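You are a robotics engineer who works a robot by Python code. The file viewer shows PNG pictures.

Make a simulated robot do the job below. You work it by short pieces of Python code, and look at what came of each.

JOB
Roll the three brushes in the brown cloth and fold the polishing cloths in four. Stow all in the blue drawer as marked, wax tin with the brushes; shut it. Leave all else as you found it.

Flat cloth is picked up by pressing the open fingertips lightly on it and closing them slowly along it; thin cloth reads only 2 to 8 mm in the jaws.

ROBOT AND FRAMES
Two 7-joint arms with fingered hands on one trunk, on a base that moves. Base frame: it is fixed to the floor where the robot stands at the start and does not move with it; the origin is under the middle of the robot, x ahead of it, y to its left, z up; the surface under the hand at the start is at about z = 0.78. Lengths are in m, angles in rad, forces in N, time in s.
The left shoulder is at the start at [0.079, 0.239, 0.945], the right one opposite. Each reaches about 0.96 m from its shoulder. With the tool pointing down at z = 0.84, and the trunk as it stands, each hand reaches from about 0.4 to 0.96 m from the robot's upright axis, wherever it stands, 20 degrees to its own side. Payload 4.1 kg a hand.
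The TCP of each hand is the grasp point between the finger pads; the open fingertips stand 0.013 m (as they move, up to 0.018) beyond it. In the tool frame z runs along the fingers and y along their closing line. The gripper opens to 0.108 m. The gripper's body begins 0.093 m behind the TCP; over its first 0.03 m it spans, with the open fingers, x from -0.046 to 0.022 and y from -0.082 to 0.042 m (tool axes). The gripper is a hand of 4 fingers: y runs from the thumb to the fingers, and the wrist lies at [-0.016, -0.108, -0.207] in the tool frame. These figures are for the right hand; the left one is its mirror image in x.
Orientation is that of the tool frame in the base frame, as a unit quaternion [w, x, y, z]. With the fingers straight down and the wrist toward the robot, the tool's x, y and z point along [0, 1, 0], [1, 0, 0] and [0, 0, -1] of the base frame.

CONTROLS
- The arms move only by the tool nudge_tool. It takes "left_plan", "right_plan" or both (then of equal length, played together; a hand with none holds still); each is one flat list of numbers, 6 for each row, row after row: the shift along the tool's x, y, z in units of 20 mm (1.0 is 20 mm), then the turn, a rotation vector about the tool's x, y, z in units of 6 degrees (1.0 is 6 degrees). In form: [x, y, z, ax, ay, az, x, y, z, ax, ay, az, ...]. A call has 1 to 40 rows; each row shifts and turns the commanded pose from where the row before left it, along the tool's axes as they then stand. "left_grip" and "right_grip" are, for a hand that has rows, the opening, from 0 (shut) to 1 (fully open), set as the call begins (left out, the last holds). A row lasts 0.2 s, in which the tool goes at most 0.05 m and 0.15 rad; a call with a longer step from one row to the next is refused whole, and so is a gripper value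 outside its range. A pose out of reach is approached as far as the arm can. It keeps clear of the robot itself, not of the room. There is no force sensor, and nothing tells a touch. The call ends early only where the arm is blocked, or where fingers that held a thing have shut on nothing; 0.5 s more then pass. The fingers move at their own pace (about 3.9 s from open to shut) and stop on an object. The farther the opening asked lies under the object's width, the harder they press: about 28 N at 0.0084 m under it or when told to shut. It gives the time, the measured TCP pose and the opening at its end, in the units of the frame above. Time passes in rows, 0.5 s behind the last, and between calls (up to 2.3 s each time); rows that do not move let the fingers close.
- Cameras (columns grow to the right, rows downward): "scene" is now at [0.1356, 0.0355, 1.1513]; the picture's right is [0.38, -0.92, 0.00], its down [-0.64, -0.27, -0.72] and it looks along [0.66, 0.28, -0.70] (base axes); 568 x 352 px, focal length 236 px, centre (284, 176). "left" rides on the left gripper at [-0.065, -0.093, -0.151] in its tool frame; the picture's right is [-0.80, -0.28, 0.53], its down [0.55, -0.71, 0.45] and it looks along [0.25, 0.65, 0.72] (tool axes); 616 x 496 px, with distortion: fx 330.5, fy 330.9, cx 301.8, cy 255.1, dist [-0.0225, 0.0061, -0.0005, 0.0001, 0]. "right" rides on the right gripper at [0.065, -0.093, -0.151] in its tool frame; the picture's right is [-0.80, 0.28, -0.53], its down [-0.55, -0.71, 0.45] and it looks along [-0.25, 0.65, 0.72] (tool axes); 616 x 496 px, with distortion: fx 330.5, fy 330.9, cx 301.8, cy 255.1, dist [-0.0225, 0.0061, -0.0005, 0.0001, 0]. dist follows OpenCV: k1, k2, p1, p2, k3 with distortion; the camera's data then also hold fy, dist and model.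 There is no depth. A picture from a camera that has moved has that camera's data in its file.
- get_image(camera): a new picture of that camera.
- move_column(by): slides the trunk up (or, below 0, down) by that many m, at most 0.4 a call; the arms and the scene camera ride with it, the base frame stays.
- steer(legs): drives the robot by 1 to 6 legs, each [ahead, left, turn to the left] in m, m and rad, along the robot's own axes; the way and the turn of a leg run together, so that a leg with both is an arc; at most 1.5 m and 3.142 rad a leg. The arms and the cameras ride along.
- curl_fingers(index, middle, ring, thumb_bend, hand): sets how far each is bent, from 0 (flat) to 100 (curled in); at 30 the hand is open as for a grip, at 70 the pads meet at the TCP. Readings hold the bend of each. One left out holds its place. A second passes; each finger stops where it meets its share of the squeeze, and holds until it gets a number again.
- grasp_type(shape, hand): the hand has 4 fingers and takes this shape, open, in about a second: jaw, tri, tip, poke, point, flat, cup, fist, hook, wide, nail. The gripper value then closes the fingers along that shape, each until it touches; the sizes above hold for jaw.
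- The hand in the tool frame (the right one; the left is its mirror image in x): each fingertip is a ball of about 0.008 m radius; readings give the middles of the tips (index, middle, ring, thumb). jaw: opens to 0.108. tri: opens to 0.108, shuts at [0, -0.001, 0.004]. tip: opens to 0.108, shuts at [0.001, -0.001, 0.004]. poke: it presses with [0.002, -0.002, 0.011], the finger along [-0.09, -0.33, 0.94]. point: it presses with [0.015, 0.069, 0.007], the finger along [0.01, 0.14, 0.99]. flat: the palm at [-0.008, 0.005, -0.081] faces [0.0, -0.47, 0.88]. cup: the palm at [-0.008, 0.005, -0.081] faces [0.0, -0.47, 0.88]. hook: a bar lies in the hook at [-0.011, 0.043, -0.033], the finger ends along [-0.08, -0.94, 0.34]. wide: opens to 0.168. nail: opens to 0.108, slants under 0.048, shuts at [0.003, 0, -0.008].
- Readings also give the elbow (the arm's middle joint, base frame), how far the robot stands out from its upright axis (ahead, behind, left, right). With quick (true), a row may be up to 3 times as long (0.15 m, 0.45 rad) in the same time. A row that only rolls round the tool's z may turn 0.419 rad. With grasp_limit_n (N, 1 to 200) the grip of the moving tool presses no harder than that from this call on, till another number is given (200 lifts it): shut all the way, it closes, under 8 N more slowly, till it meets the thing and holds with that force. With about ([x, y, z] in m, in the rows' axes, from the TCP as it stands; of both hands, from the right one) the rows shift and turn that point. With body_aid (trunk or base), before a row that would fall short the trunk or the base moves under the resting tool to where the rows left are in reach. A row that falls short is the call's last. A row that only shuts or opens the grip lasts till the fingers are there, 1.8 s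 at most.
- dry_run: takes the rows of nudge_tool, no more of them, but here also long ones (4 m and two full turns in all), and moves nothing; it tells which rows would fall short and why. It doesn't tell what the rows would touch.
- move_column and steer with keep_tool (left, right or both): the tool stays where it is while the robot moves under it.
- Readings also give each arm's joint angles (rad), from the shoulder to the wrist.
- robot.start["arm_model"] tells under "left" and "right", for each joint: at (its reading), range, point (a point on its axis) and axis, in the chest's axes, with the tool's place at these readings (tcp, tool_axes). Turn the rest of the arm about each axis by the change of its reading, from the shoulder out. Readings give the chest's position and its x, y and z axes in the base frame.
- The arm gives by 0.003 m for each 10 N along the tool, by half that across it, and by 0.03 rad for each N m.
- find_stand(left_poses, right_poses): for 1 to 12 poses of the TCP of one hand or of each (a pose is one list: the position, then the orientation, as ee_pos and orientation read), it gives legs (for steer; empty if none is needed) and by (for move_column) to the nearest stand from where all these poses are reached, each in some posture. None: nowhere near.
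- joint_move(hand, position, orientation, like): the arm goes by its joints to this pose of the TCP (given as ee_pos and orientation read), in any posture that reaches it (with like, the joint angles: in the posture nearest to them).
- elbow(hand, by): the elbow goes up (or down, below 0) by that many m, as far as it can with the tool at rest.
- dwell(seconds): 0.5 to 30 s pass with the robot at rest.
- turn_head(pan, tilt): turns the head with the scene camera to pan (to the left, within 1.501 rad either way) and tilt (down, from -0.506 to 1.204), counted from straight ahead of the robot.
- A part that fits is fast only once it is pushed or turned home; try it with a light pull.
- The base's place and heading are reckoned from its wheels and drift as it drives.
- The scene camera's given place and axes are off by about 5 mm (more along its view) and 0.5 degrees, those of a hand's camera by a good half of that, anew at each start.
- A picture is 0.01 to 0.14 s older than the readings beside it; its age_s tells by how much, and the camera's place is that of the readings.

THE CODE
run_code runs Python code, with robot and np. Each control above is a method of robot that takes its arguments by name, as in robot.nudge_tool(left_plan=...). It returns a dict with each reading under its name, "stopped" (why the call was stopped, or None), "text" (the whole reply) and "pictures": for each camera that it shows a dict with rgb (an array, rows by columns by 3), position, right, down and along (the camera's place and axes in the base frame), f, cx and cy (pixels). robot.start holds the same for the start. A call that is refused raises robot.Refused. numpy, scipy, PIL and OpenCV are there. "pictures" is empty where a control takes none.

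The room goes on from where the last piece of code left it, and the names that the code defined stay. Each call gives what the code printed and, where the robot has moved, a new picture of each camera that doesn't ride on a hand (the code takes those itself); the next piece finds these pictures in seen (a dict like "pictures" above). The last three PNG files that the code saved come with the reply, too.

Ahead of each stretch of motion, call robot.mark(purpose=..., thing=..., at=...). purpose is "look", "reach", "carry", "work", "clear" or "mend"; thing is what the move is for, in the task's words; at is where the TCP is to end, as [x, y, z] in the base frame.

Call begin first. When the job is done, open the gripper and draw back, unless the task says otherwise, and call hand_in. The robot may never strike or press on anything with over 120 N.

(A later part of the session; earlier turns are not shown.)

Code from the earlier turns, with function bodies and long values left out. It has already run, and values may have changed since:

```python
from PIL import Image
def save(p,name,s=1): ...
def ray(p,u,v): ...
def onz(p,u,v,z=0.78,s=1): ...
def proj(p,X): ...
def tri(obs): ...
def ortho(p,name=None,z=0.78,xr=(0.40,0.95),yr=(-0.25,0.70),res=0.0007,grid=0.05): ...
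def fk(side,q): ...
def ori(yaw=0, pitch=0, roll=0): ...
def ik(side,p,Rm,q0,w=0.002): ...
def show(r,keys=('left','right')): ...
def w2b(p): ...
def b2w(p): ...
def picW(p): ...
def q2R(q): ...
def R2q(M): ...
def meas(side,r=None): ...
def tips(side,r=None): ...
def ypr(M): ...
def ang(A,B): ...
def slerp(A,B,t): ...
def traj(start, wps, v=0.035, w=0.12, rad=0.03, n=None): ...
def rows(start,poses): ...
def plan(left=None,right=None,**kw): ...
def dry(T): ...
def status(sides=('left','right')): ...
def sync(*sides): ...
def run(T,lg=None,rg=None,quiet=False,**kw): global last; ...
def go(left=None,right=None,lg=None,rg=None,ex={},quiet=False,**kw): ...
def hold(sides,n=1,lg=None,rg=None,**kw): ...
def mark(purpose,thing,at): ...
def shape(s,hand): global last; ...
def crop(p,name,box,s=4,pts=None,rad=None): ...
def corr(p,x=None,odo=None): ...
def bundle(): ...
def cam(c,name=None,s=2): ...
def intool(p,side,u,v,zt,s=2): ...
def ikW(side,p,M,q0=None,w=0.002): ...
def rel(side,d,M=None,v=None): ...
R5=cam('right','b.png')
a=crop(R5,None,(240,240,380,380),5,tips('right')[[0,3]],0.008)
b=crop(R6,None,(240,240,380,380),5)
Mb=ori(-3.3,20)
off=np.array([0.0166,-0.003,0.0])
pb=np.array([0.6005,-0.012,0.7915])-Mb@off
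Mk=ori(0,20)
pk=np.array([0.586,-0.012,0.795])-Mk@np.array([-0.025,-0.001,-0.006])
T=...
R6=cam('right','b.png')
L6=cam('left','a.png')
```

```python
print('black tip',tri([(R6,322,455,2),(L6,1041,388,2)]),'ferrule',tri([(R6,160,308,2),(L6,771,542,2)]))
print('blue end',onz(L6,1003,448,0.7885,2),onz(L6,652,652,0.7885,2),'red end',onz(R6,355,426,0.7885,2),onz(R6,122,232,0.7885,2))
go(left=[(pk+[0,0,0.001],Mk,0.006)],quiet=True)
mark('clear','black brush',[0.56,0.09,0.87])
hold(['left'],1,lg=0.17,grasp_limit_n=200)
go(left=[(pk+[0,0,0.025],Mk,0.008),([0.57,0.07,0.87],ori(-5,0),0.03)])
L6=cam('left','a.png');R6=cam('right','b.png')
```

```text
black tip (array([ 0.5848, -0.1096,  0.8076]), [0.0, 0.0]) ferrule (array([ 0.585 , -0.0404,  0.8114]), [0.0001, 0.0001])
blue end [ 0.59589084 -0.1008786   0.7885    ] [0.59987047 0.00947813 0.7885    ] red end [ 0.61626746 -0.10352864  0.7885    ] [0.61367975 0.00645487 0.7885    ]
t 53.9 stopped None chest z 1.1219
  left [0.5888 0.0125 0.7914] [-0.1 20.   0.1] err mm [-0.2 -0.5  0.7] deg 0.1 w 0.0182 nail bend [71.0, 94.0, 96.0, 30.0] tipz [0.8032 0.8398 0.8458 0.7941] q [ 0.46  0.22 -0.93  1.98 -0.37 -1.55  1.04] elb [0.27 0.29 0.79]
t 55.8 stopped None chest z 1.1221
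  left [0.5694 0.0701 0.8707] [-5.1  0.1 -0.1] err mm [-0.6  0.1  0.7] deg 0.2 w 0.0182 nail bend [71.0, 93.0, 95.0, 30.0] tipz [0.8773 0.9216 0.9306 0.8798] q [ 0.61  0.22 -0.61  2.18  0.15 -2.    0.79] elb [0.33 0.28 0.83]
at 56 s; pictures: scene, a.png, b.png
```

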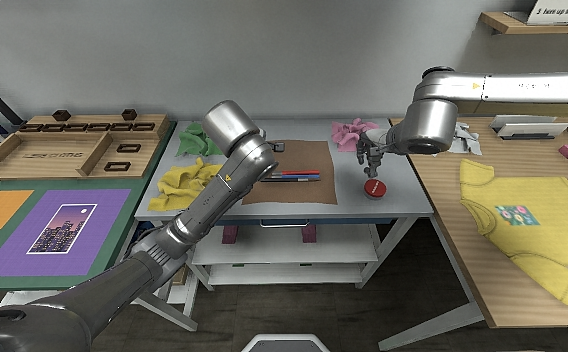

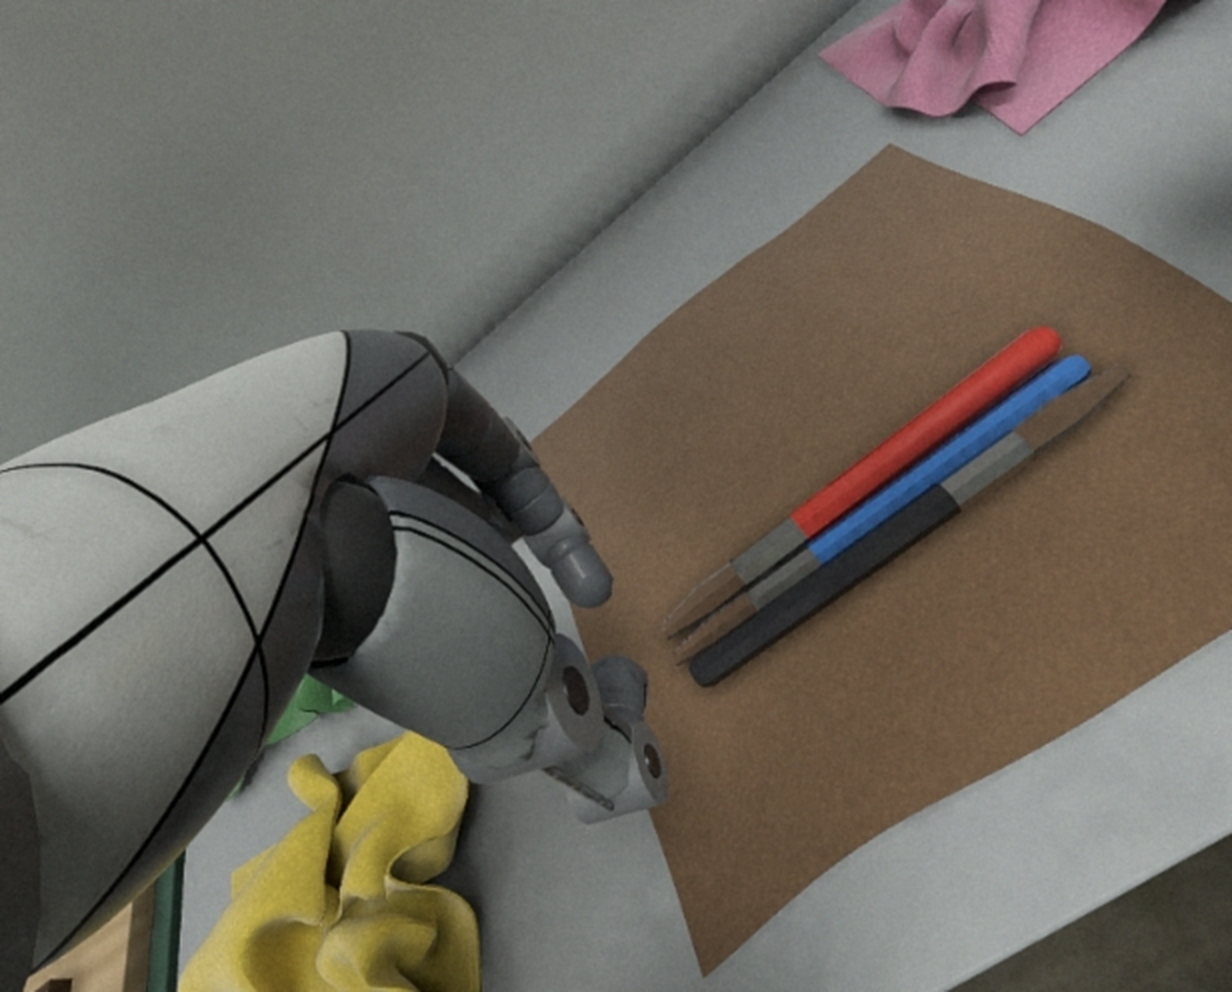

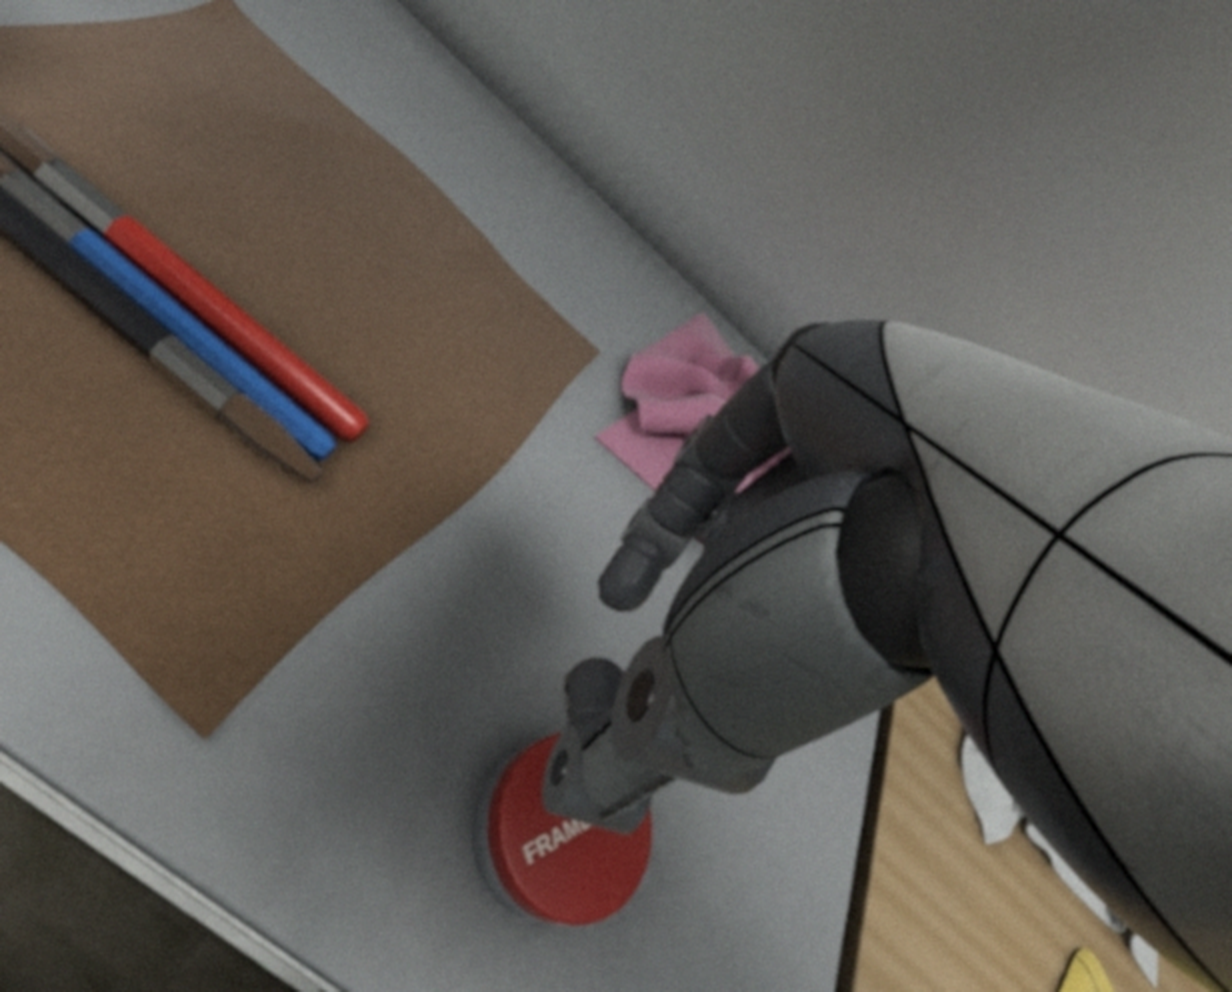

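```python
mark('reach','near edge of the brown cloth',[0.57,0.07,0.87])
last=robot.elbow(hand='left',by=0.3);print(last['text'][:200]);status(['left'])
shape('jaw','left');shape('jaw','right');sync('left','right')
ortho(L6,'o1.png',z=0.782,xr=(0.45,0.8),yr=(-0.2,0.16),res=0.0004,grid=0.02);ortho(R6,'o2.png',z=0.782,xr=(0.45,0.8),yr=(-0.3,0.06),res=0.0004,grid=0.02)
```

```text
time: 57.7
left_ee_pos: [0.6491, 0.3192, 0.8703]
left_orientation: [0.002, 0.708, 0.707, 0.001]
left_gripper_width: 0.0182
left_shape: nail
left_bend: [71.0, 93.0, 95.0, 30.0]
left_fingertips: [[-0.00
t 57.7 stopped None chest z 1.1201
  left [0.5695 0.0701 0.8703] [-4.9  0.2 -0.1] err mm [-0.5  0.1  0.3] deg 0.3 w 0.0182 nail bend [71.0, 93.0, 95.0, 30.0] tipz [0.877  0.9212 0.9301 0.8793] q [ 1.35  0.88 -1.52  2.3   0.68 -1.42  1.76] elb [0.42 0.43 1.12]
left jaw 0.0998 [31.0, 35.0, 38.0, 33.0] [[-0.0081, 0.0604, 0.0039], [0.0095, 0.0542, 0.0042], [0.0269, 0.0511, 0.0024], [0.008, -0.059, 0.0021]]
right jaw 0.1037 [30.0, 35.0, 36.0, 28.0] [[0.0084, 0.0595, 0.004], [-0.0102, 0.056, 0.0046], [-0.0281, 0.0535, 0.0015], [-0.0068, -0.0604, 0.0019]]
at 60 s; pictures: scene, o1.png, o2.png
```

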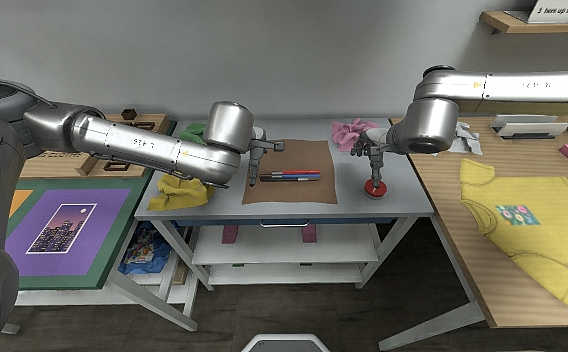

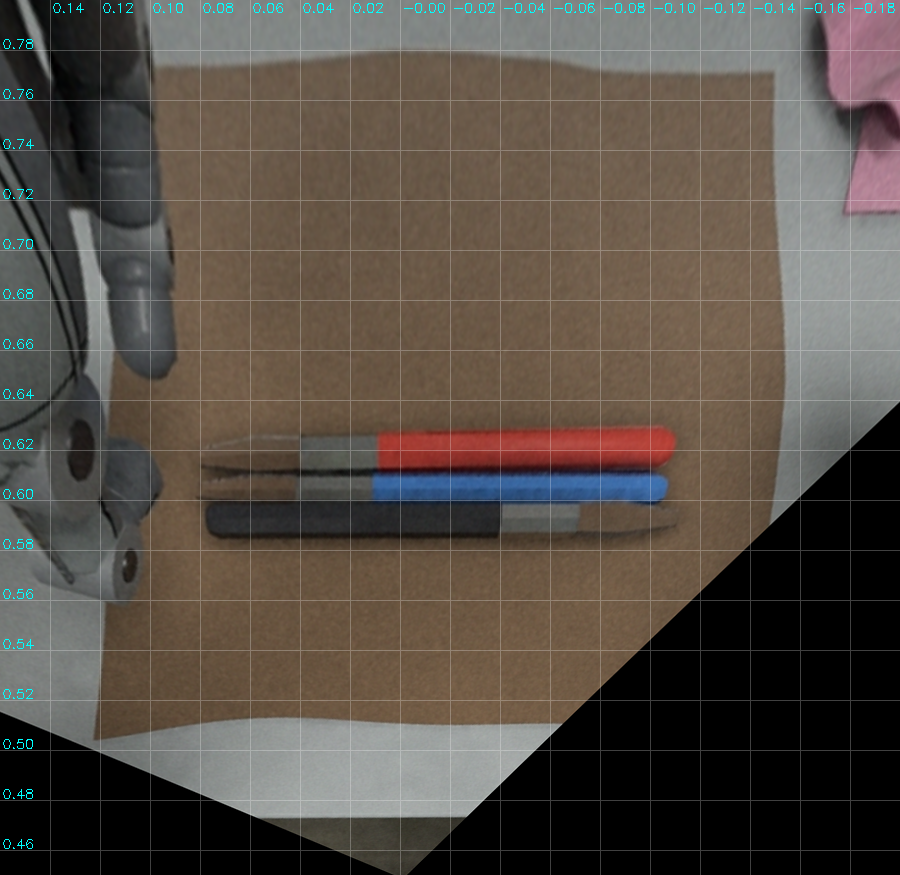

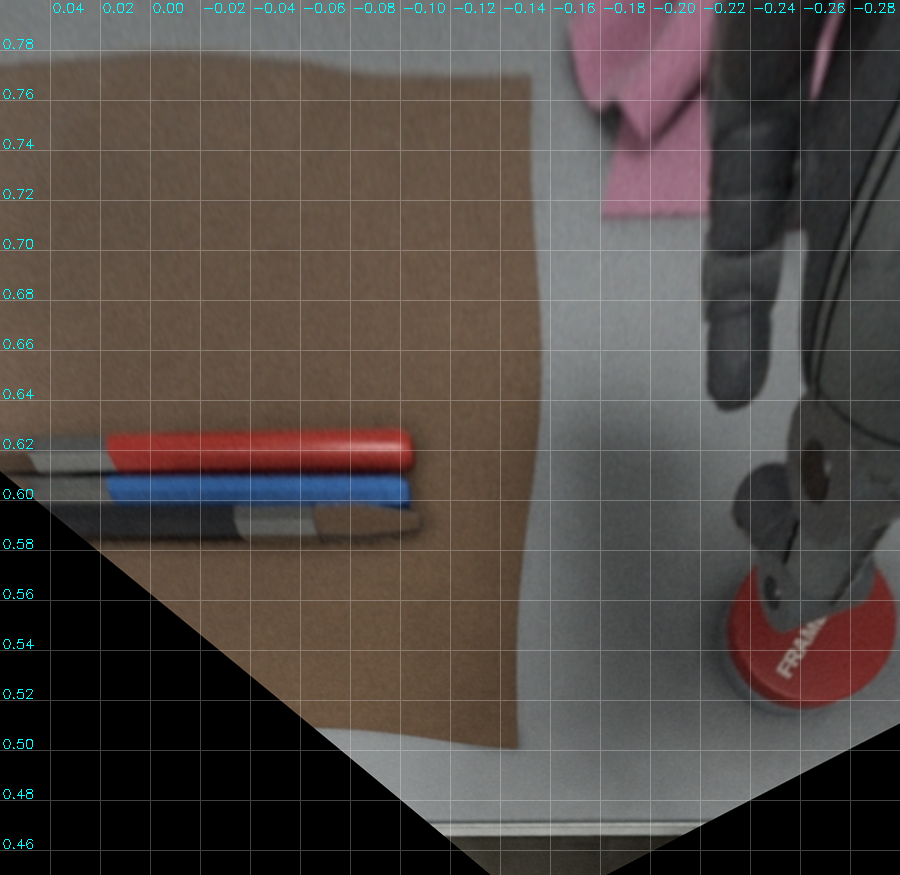

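```python
M5=ori(0,5)
mark('reach','near edge of the brown cloth',[0.52,-0.108,0.792])
T=plan(left=[([0.523,0.085,0.83],M5,0.012),([0.523,0.085,0.805],M5,0.008),([0.523,0.085,0.7915],M5,0.005)],
       right=[([0.52,-0.115,0.835],M5,0.018),([0.52,-0.108,0.805],M5,0.008),([0.52,-0.108,0.7915],M5,0.005)],rad=0.02,n=15)
dry(T);run(T,lg=0.225,rg=0.225,grasp_limit_n=200)
print(tips('left').round(4),tips('right').round(4))
L6=cam('left','a.png');R6=cam('right','b.png')
```

```text
DRY 15 rows: every row is in reach
left fingertips at the last pose, as now bent (base frame): [[0.662, 0.326, 0.792], [0.663, 0.345, 0.793], [0.661, 0.362, 0.796], [0.54, 0.332, 0.784]]
right fingertips at the last pose, as now bent (base frame): [[0.674, 0.151, 0.793], [0.67, 0.132, 0.791], [0.67, 0.114, 0.794], [0.556, 0.125, 0.784]]
t 63.1 stopped None chest z 1.1225
  left [0.5218 0.0857 0.7947] [-0.   4.9 -0.1] err mm [-1.2  0.7  3.2] deg 0.1 w 0.023 jaw bend [61.0, 61.0, 61.0, 61.0] tipz [0.7921 0.7919 0.7951 0.7895] q [ 1.17  0.82 -1.68  2.36  0.33 -1.56  1.95] elb [0.41 0.44 1.05]
  right [ 0.5186 -0.1074  0.795 ] [ 0.1  5.  -0.1] err mm [-1.4  0.6  3.5] deg 0.1 w 0.0243 jaw bend [61.0, 61.0, 61.0, 61.0] tipz [0.7919 0.7932 0.7963 0.7899] q [ 1.28  0.89 -1.45  2.21 -2.54  1.44 -1.43] elb [ 0.41 -0.44  1.11]
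[[0.5413 0.0776 0.7921]
 [0.5405 0.0958 0.7919]
 [0.5415 0.1128 0.7951]
 [0.5017 0.0865 0.7895]] [[ 0.5372 -0.0992  0.7919]
 [ 0.5387 -0.1178  0.7932]
 [ 0.5383 -0.135   0.7963]
 [ 0.4994 -0.1086  0.7899]]
at 63 s; pictures: scene, a.png, b.png
```

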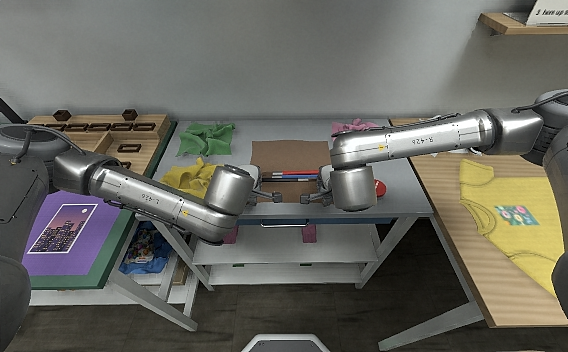

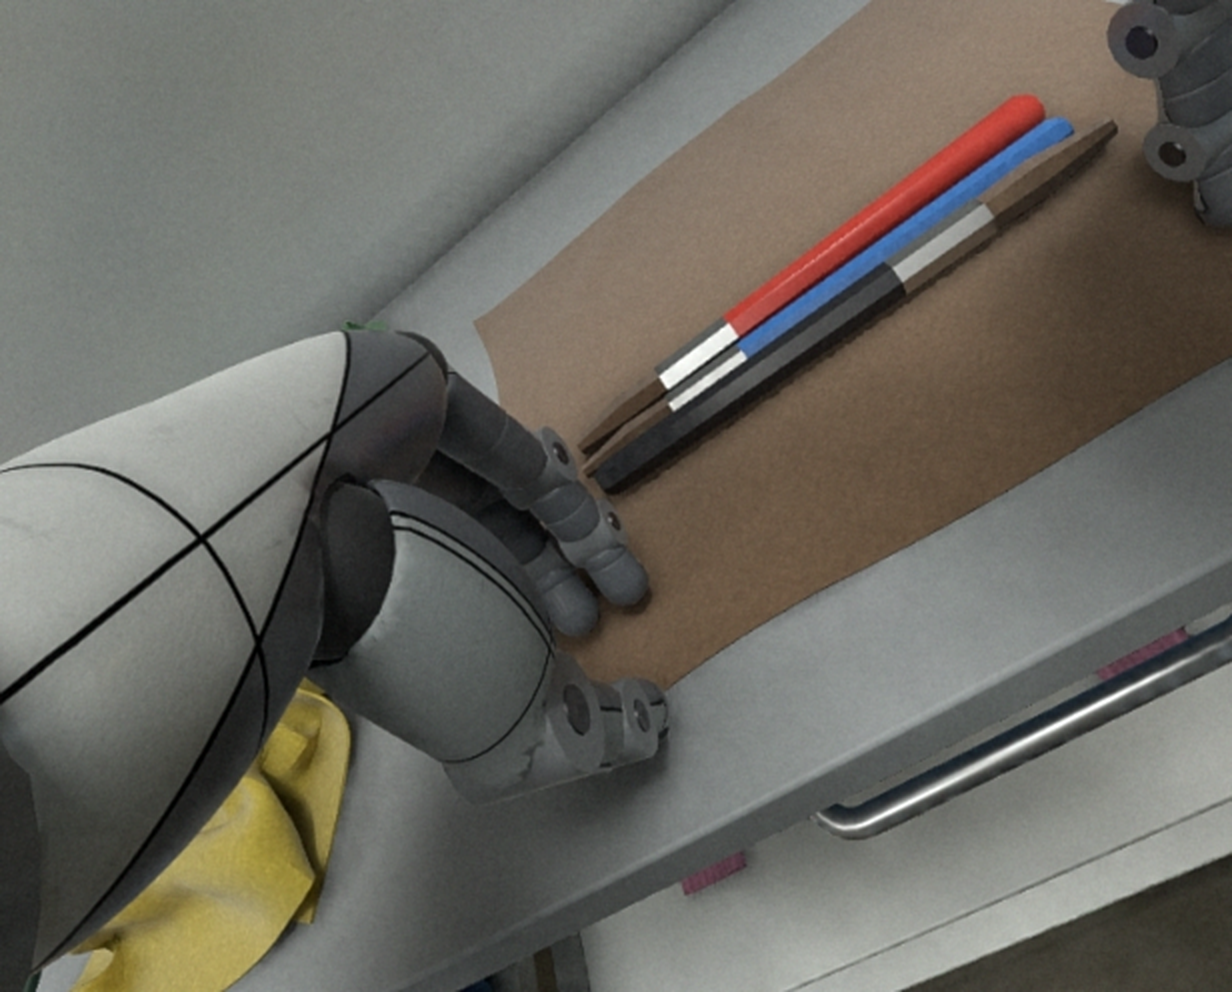

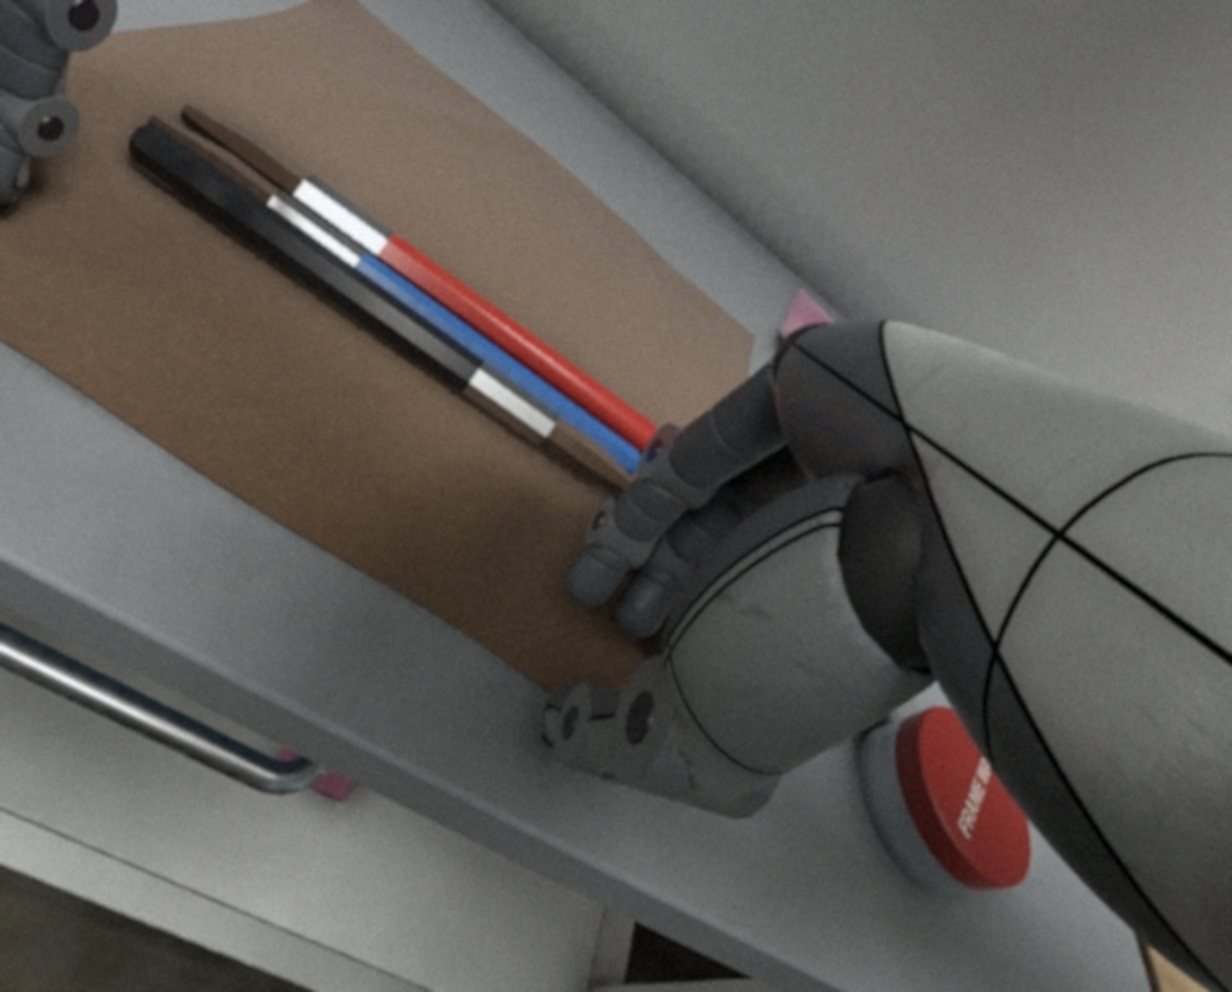

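```python
M1=ori(0,0)
mark('work','near edge of the brown cloth',[0.535,-0.108,0.81])
go(left=[([0.523,0.085,0.7925],M1)],right=[([0.520,-0.108,0.7925],M1)],n=2)
go(left=[([0.532,0.085,0.7925],M1)],right=[([0.529,-0.108,0.7925],M1)],n=5,lg=0,rg=0)
print(tips('left').round(4),tips('right').round(4))
L6=cam('left','a.png');R6=cam('right','b.png')
```

```text
t 64.1 stopped None chest z 1.122
  left [0.5223 0.0854 0.7932] [-0.2 -0.1 -0.1] err mm [-0.7  0.4  0.7] deg 0.2 w 0.0237 jaw bend [61.0, 61.0, 61.0, 61.0] tipz [0.7892 0.7897 0.7919 0.7896] q [ 1.19  0.84 -1.64  2.34  0.45 -1.52  1.92] elb [0.41 0.44 1.06]
  right [ 0.5194 -0.1074  0.7936] [ 0.1  0.2 -0. ] err mm [-0.6  0.6  1.1] deg 0.2 w 0.0237 jaw bend [61.0, 61.0, 61.0, 61.0] tipz [0.789  0.7901 0.7932 0.7901] q [ 1.3   0.9  -1.44  2.16 -2.42  1.39 -1.49] elb [ 0.41 -0.44  1.11]
t 65.6 stopped None chest z 1.1222
  left [0.5314 0.0854 0.7938] [-0.2 -0.1 -0.1] err mm [-0.6  0.4  1.3] deg 0.2 w 0.0 jaw bend [69.0, 71.0, 71.0, 70.0] tipz [0.7884 0.7903 0.7928 0.79  ] q [ 1.19  0.84 -1.63  2.32  0.46 -1.49  1.9 ] elb [0.41 0.44 1.06]
  right [ 0.5279 -0.1073  0.7942] [ 0.1  0.2 -0. ] err mm [-1.1  0.7  1.7] deg 0.2 w 0.0 jaw bend [70.0, 71.0, 72.0, 70.0] tipz [0.7906 0.7889 0.7934 0.7898] q [ 1.3   0.9  -1.44  2.13 -2.42  1.37 -1.51] elb [ 0.41 -0.44  1.11]
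[[0.5343 0.0757 0.7884]
 [0.5334 0.0951 0.7903]
 [0.5323 0.1121 0.7928]
 [0.529  0.0834 0.79  ]] [[ 0.5302 -0.0978  0.7906]
 [ 0.5313 -0.1175  0.7889]
 [ 0.5283 -0.135   0.7934]
 [ 0.5203 -0.1069  0.7898]]
at 66 s; pictures: scene, a.png, b.png
```

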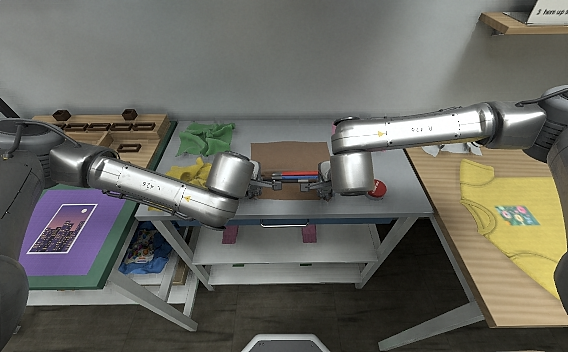

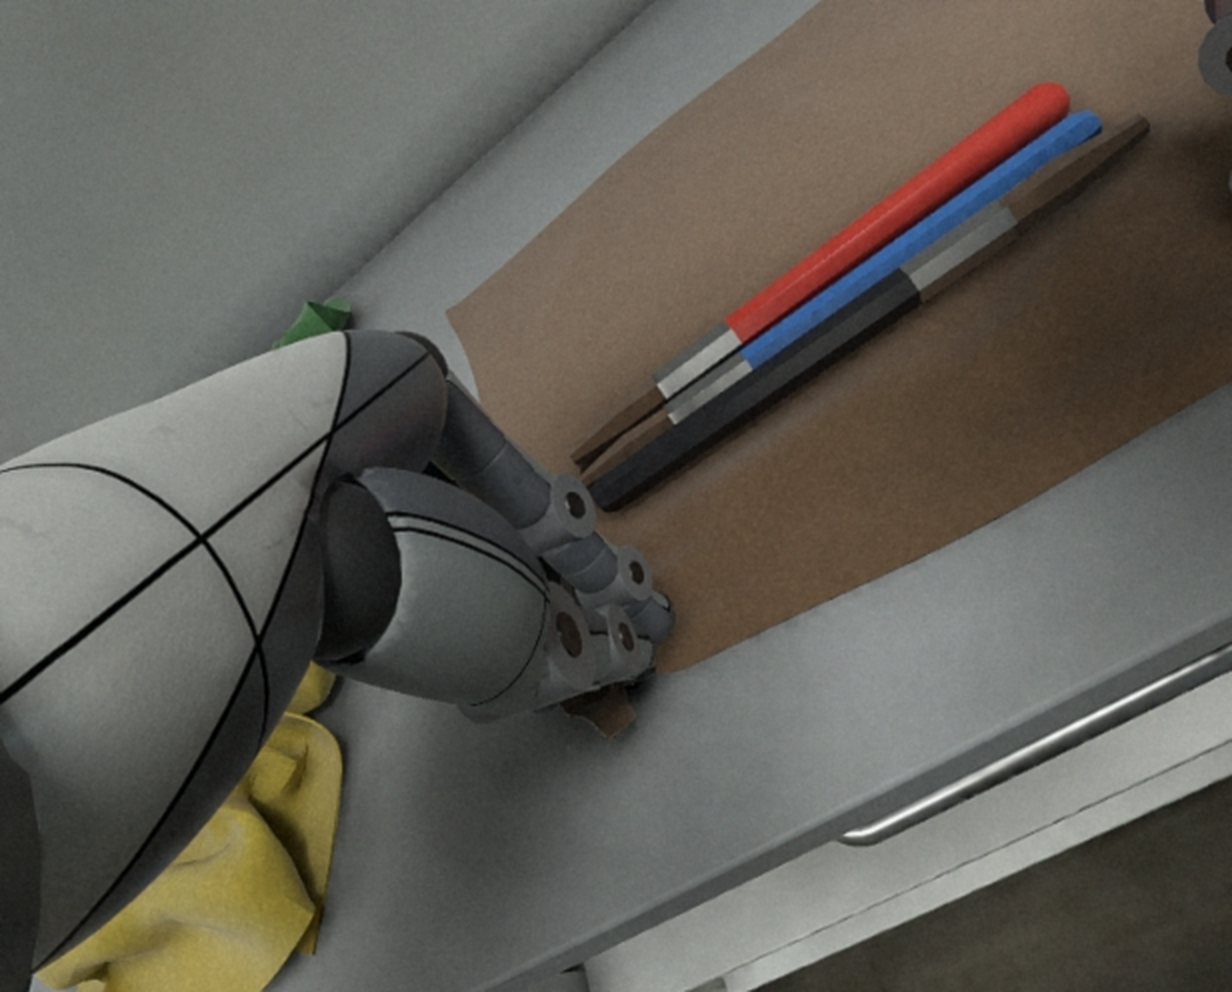

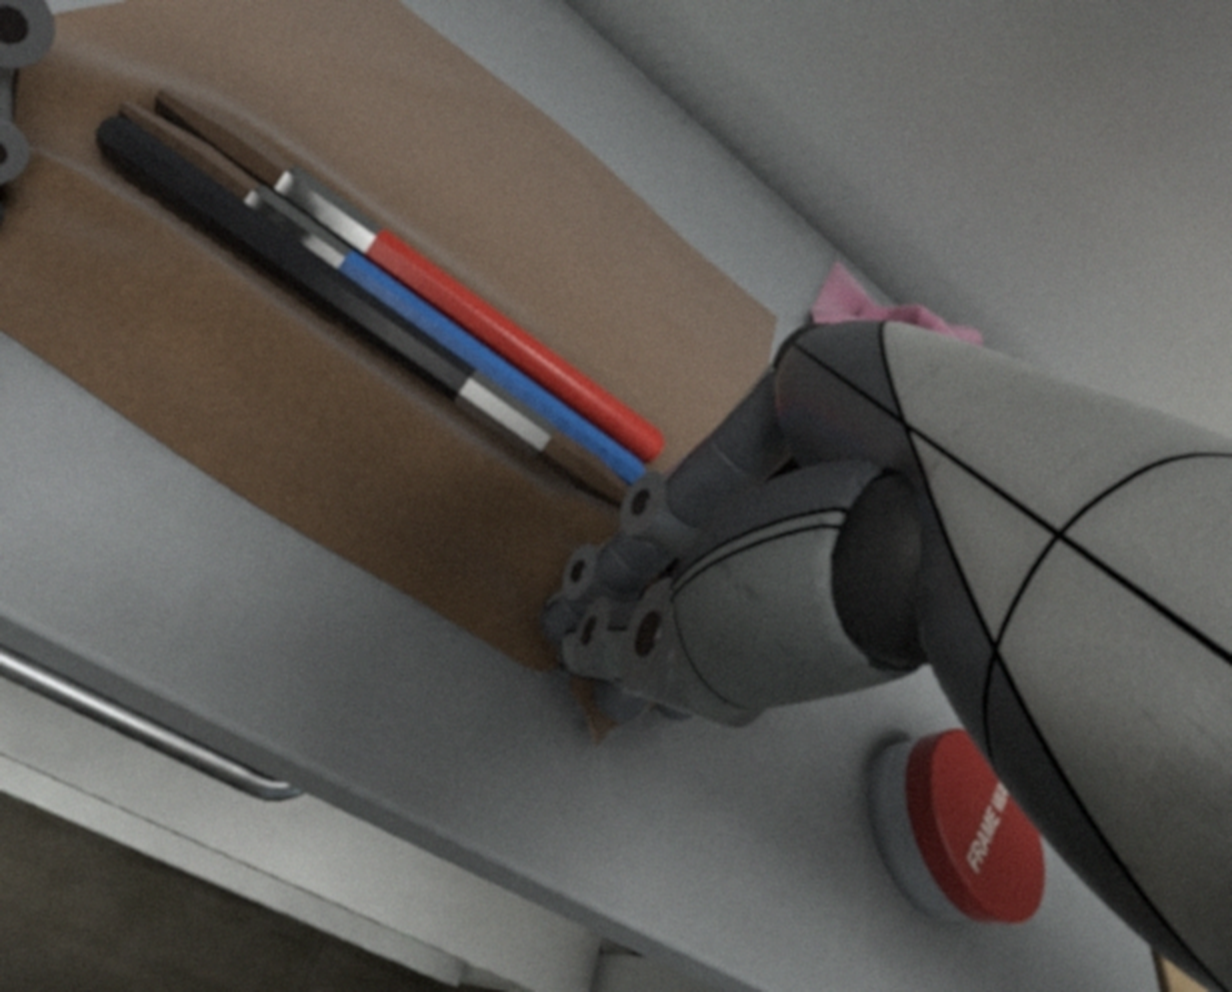

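```python
go(left=[([0.545,0.085,0.822],M1,0.008)],right=[([0.542,-0.108,0.822],M1,0.008)])
print(last['left_fingertips'],last['right_fingertips'])
L6=cam('left','a.png');R6=cam('right','b.png')
```

```text
t 68.6 stopped None chest z 1.1227
  left [0.5448 0.0853 0.8218] [-0.2 -0.1 -0.1] err mm [-0.2  0.3 -0.2] deg 0.2 w 0.0 jaw bend [68.0, 73.0, 71.0, 72.0] tipz [0.817  0.8208 0.8214 0.8207] q [ 1.25  0.86 -1.59  2.33  0.55 -1.49  1.88] elb [0.42 0.44 1.09]
  right [ 0.5408 -0.1076  0.8221] [ 0.1  0.1 -0.1] err mm [-1.2  0.4  0.1] deg 0.2 w 0.0 jaw bend [68.0, 73.0, 71.0, 73.0] tipz [0.8167 0.8205 0.8216 0.82  ] q [ 1.35  0.92 -1.41  2.11 -2.34  1.36 -1.55] elb [ 0.41 -0.44  1.13]
[[-0.0109, 0.0058, 0.0048], [0.0104, -0.0019, 0.001], [0.0275, 0.0036, 0.0004], [-0.0031, -0.0017, 0.0011]] [[0.0099, 0.0052, 0.0054], [-0.0114, -0.0021, 0.0016], [-0.0277, 0.004, 0.0005], [0.0018, -0.0038, 0.0021]]
at 69 s; pictures: scene, a.png, b.png
```

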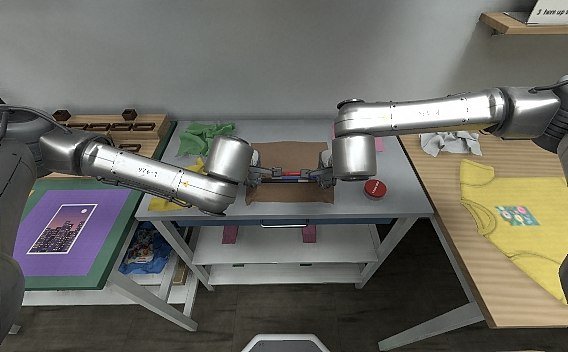

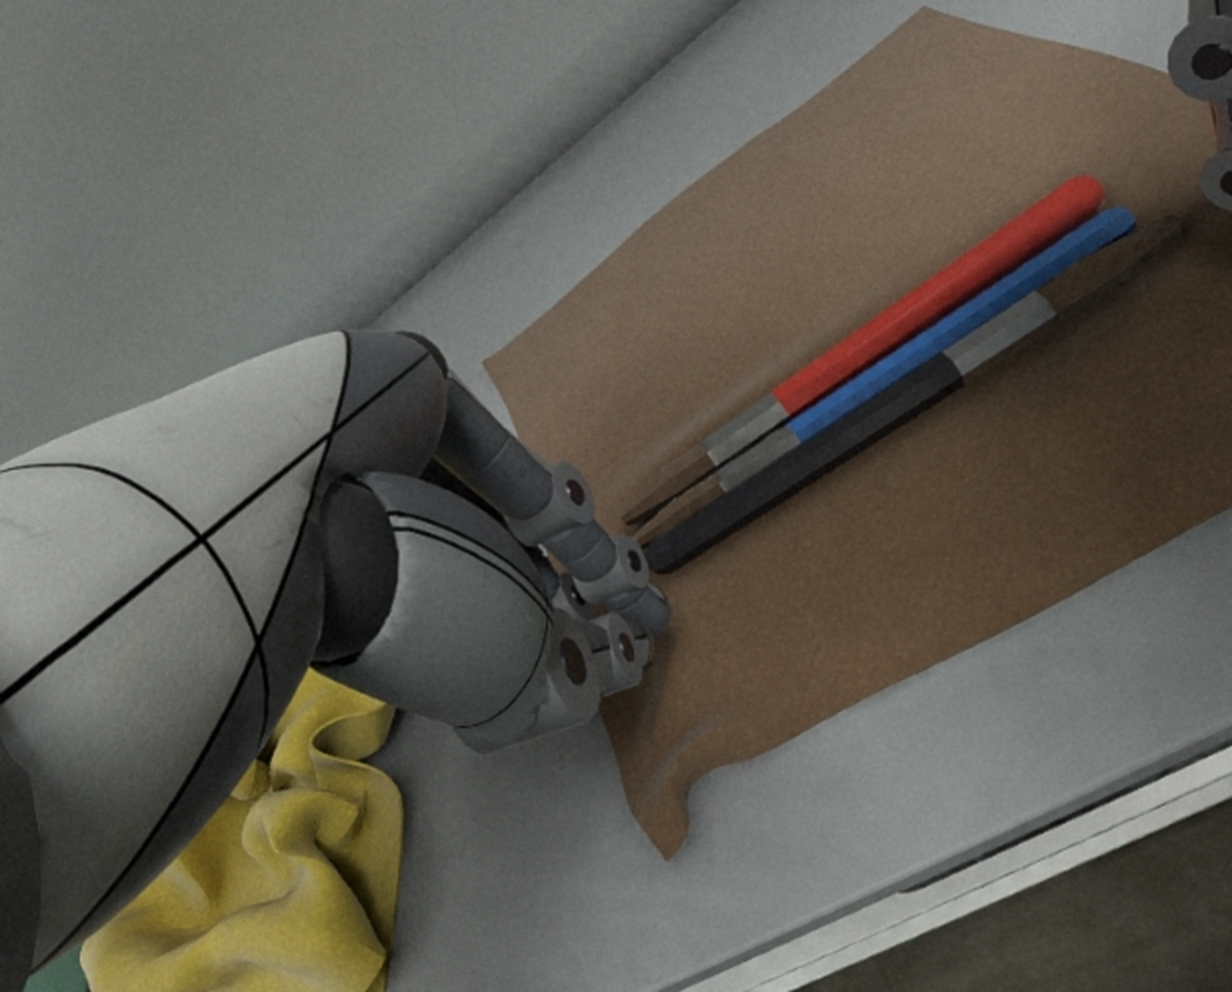

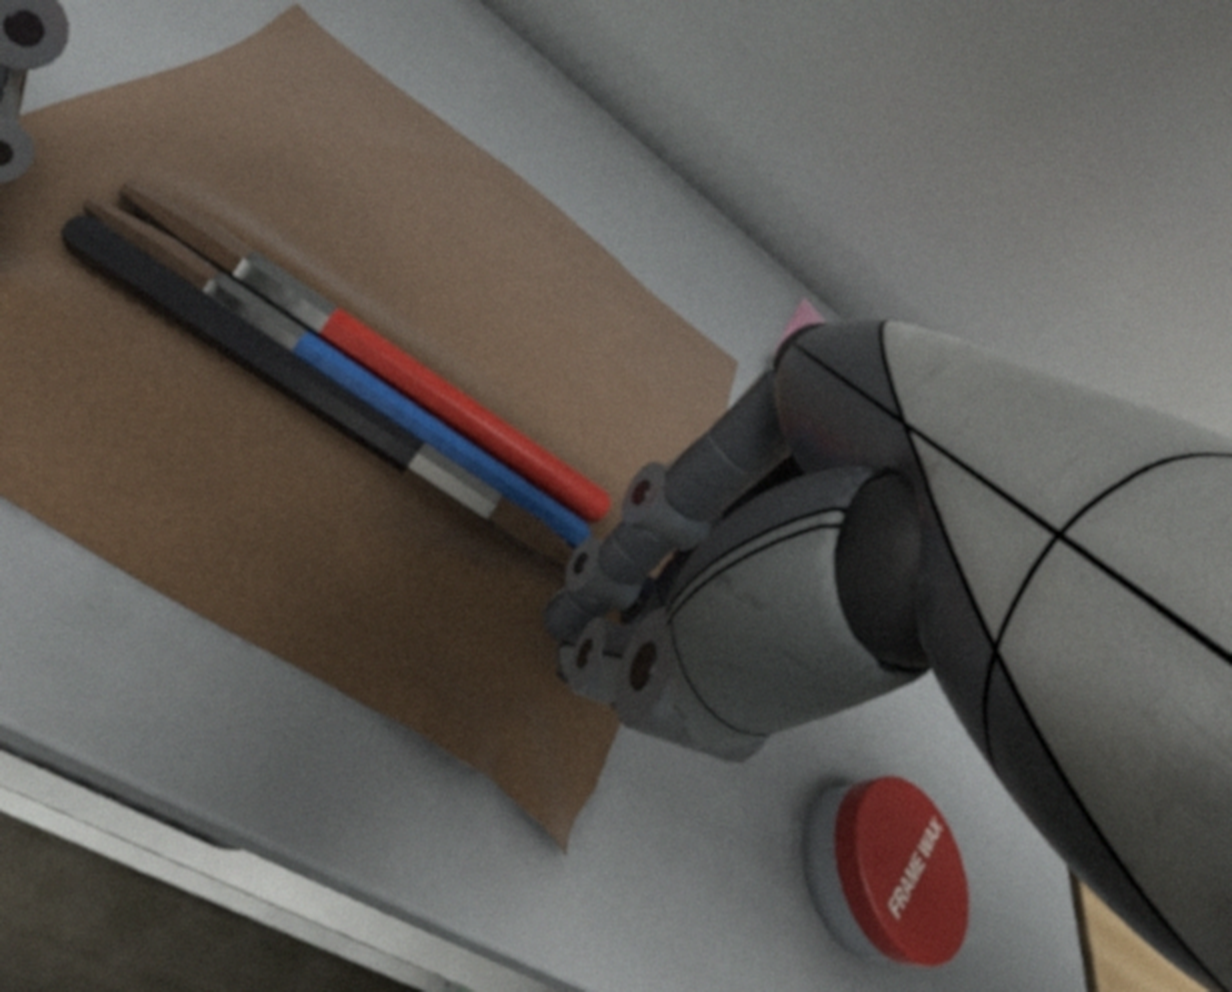

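```python
def orthoLR(name,z=0.782,xr=(0.45,0.8),yr=(-0.2,0.16),res=0.0005,grid=0.02,pics=None):
    ims=[ortho(p,None,z=z,xr=xr,yr=yr,res=res,grid=grid) for p in (pics or [L6,R6])]
    Image.fromarray(np.hstack(ims)).save(name)
orthoLR('o1.png',xr=(0.46,0.68),res=0.00045)
```

```text
at 69 s; pictures: o1.png
```

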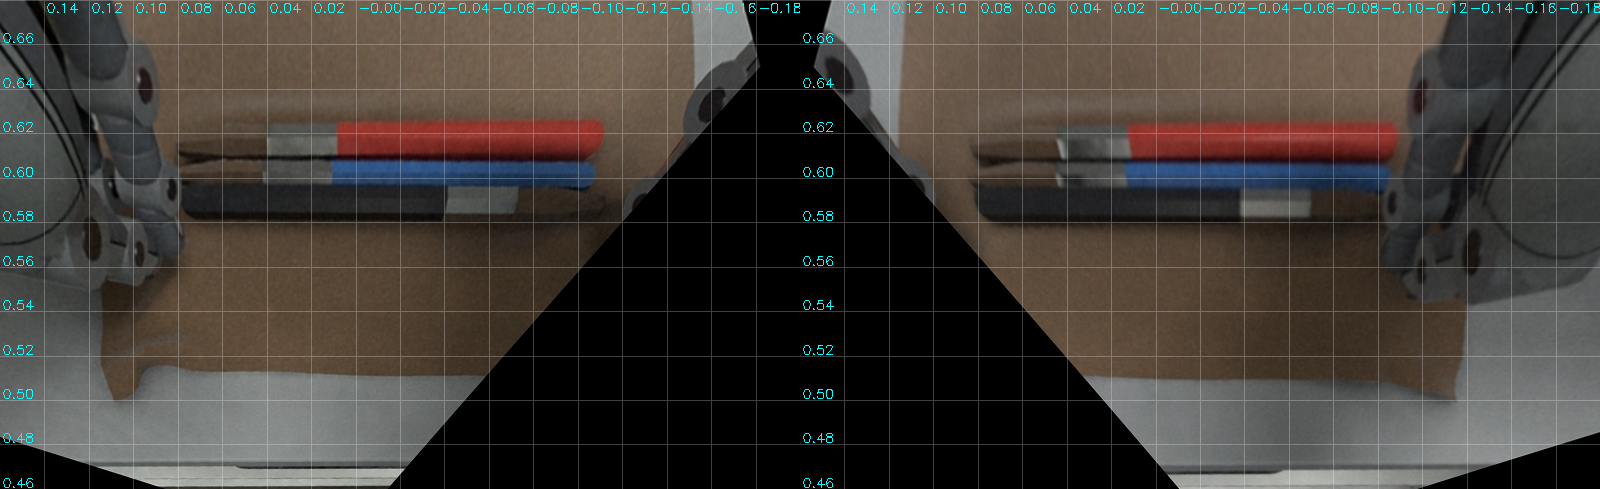

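```python
mark('mend','near edge of the brown cloth',[0.545,0.095,0.793])
shape('tip','left')
go(left=[([0.546,0.095,0.81],M1,0.004)],right=[([0.541,-0.116,0.81],M1,0.004)],n=12,lg=0.385,rg=0.37,quiet=True)
go(left=[([0.546,0.095,0.7915],M1,0.005)],right=[([0.541,-0.116,0.7915],M1,0.005)])
print(tips('left').round(4),tips('right').round(4))
L6=cam('left','a.png');R6=cam('right','b.png')
```

```text
left tip 0.1024 [32.0, 92.0, 94.0, 34.0] [[-0.0033, 0.0556, 0.0046], [0.0101, -0.0037, -0.0486], [0.0261, -0.0101, -0.057], [0.0078, -0.0582, 0.0019]]
t 73.7 stopped None chest z 1.123
  left [0.5459 0.0946 0.7929] [-0.2  0.1 -0.1] err mm [-0.1 -0.4  1.4] deg 0.2 w 0.0406 tip bend [54.0, 93.0, 95.0, 55.0] tipz [0.789  0.8436 0.8527 0.7898] q [ 1.19  0.86 -1.62  2.29  0.47 -1.45  1.87] elb [0.41 0.45 1.07]
  right [ 0.54   -0.1166  0.7933] [ 0.1  0.3 -0. ] err mm [-1.  -0.6  1.8] deg 0.3 w 0.0406 jaw bend [55.0, 55.0, 55.0, 54.0] tipz [0.7885 0.7902 0.7938 0.7901] q [ 1.3   0.92 -1.44  2.1  -2.41  1.33 -1.54] elb [ 0.41 -0.45  1.12]
[[0.5743 0.0951 0.789 ]
 [0.5416 0.1046 0.8436]
 [0.5374 0.1219 0.8527]
 [0.5173 0.0964 0.7898]] [[ 0.5682 -0.1086  0.7885]
 [ 0.5683 -0.1266  0.7902]
 [ 0.5675 -0.1439  0.7938]
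 [ 0.5108 -0.1191  0.7901]]
at 74 s; pictures: scene, a.png, b.png
```

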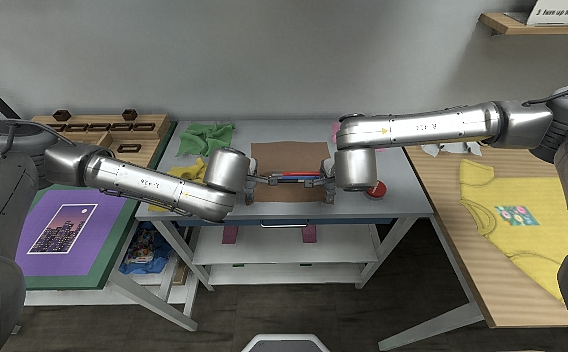

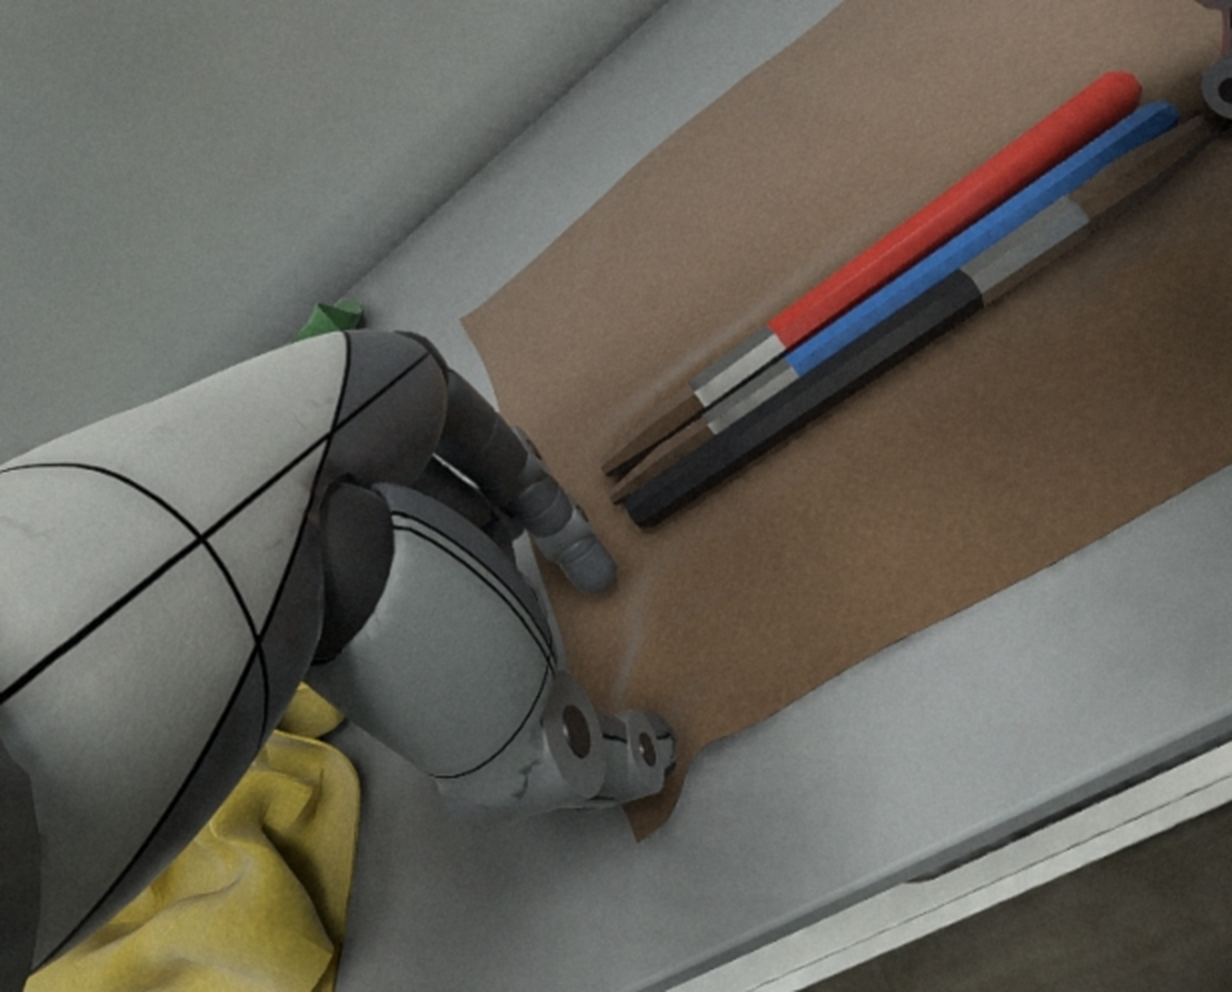

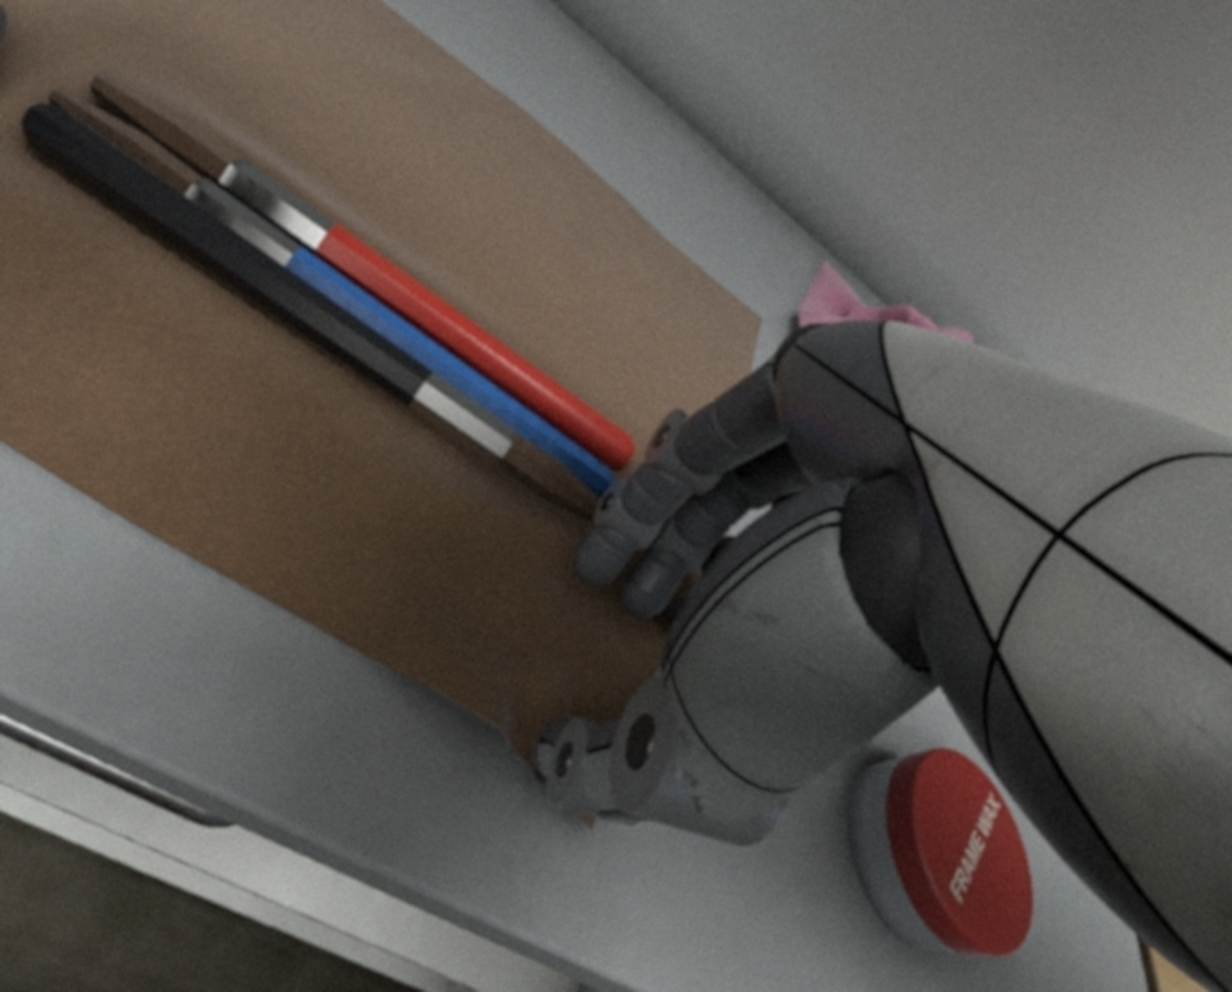

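```python
mark('work','near edge of the brown cloth',[0.56,0.095,0.792])
go(left=[([0.558,0.095,0.7915],M1)],right=[([0.553,-0.116,0.7915],M1)],n=5,lg=0.14,rg=0.14)
print(tips('left').round(4),tips('right').round(4))
L6=cam('left','a.png');R6=cam('right','b.png')
```

```text
t 75.2 stopped None chest z 1.1227
  left [0.5577 0.0946 0.7914] [-0.2 -0.1 -0.1] err mm [-0.3 -0.4 -0.1] deg 0.2 w 0.0134 tip bend [71.0, 98.0, 100.0, 66.0] tipz [0.7893 0.8506 0.8594 0.7901] q [ 1.19  0.86 -1.61  2.25  0.48 -1.43  1.84] elb [0.41 0.44 1.07]
  right [ 0.5514 -0.1165  0.7921] [ 0.1  0.2 -0. ] err mm [-1.6 -0.5  0.6] deg 0.2 w 0.0118 jaw bend [70.0, 69.0, 69.0, 66.0] tipz [0.7887 0.7892 0.7916 0.7921] q [ 1.3   0.92 -1.44  2.07 -2.4   1.31 -1.56] elb [ 0.41 -0.44  1.12]
[[0.5655 0.0927 0.7893]
 [0.5551 0.1038 0.8506]
 [0.5512 0.1219 0.8594]
 [0.5495 0.0934 0.7901]] [[ 0.56   -0.1089  0.7887]
 [ 0.5613 -0.1262  0.7892]
 [ 0.5612 -0.1448  0.7916]
 [ 0.545  -0.1143  0.7921]]
at 76 s; pictures: scene, a.png, b.png
```

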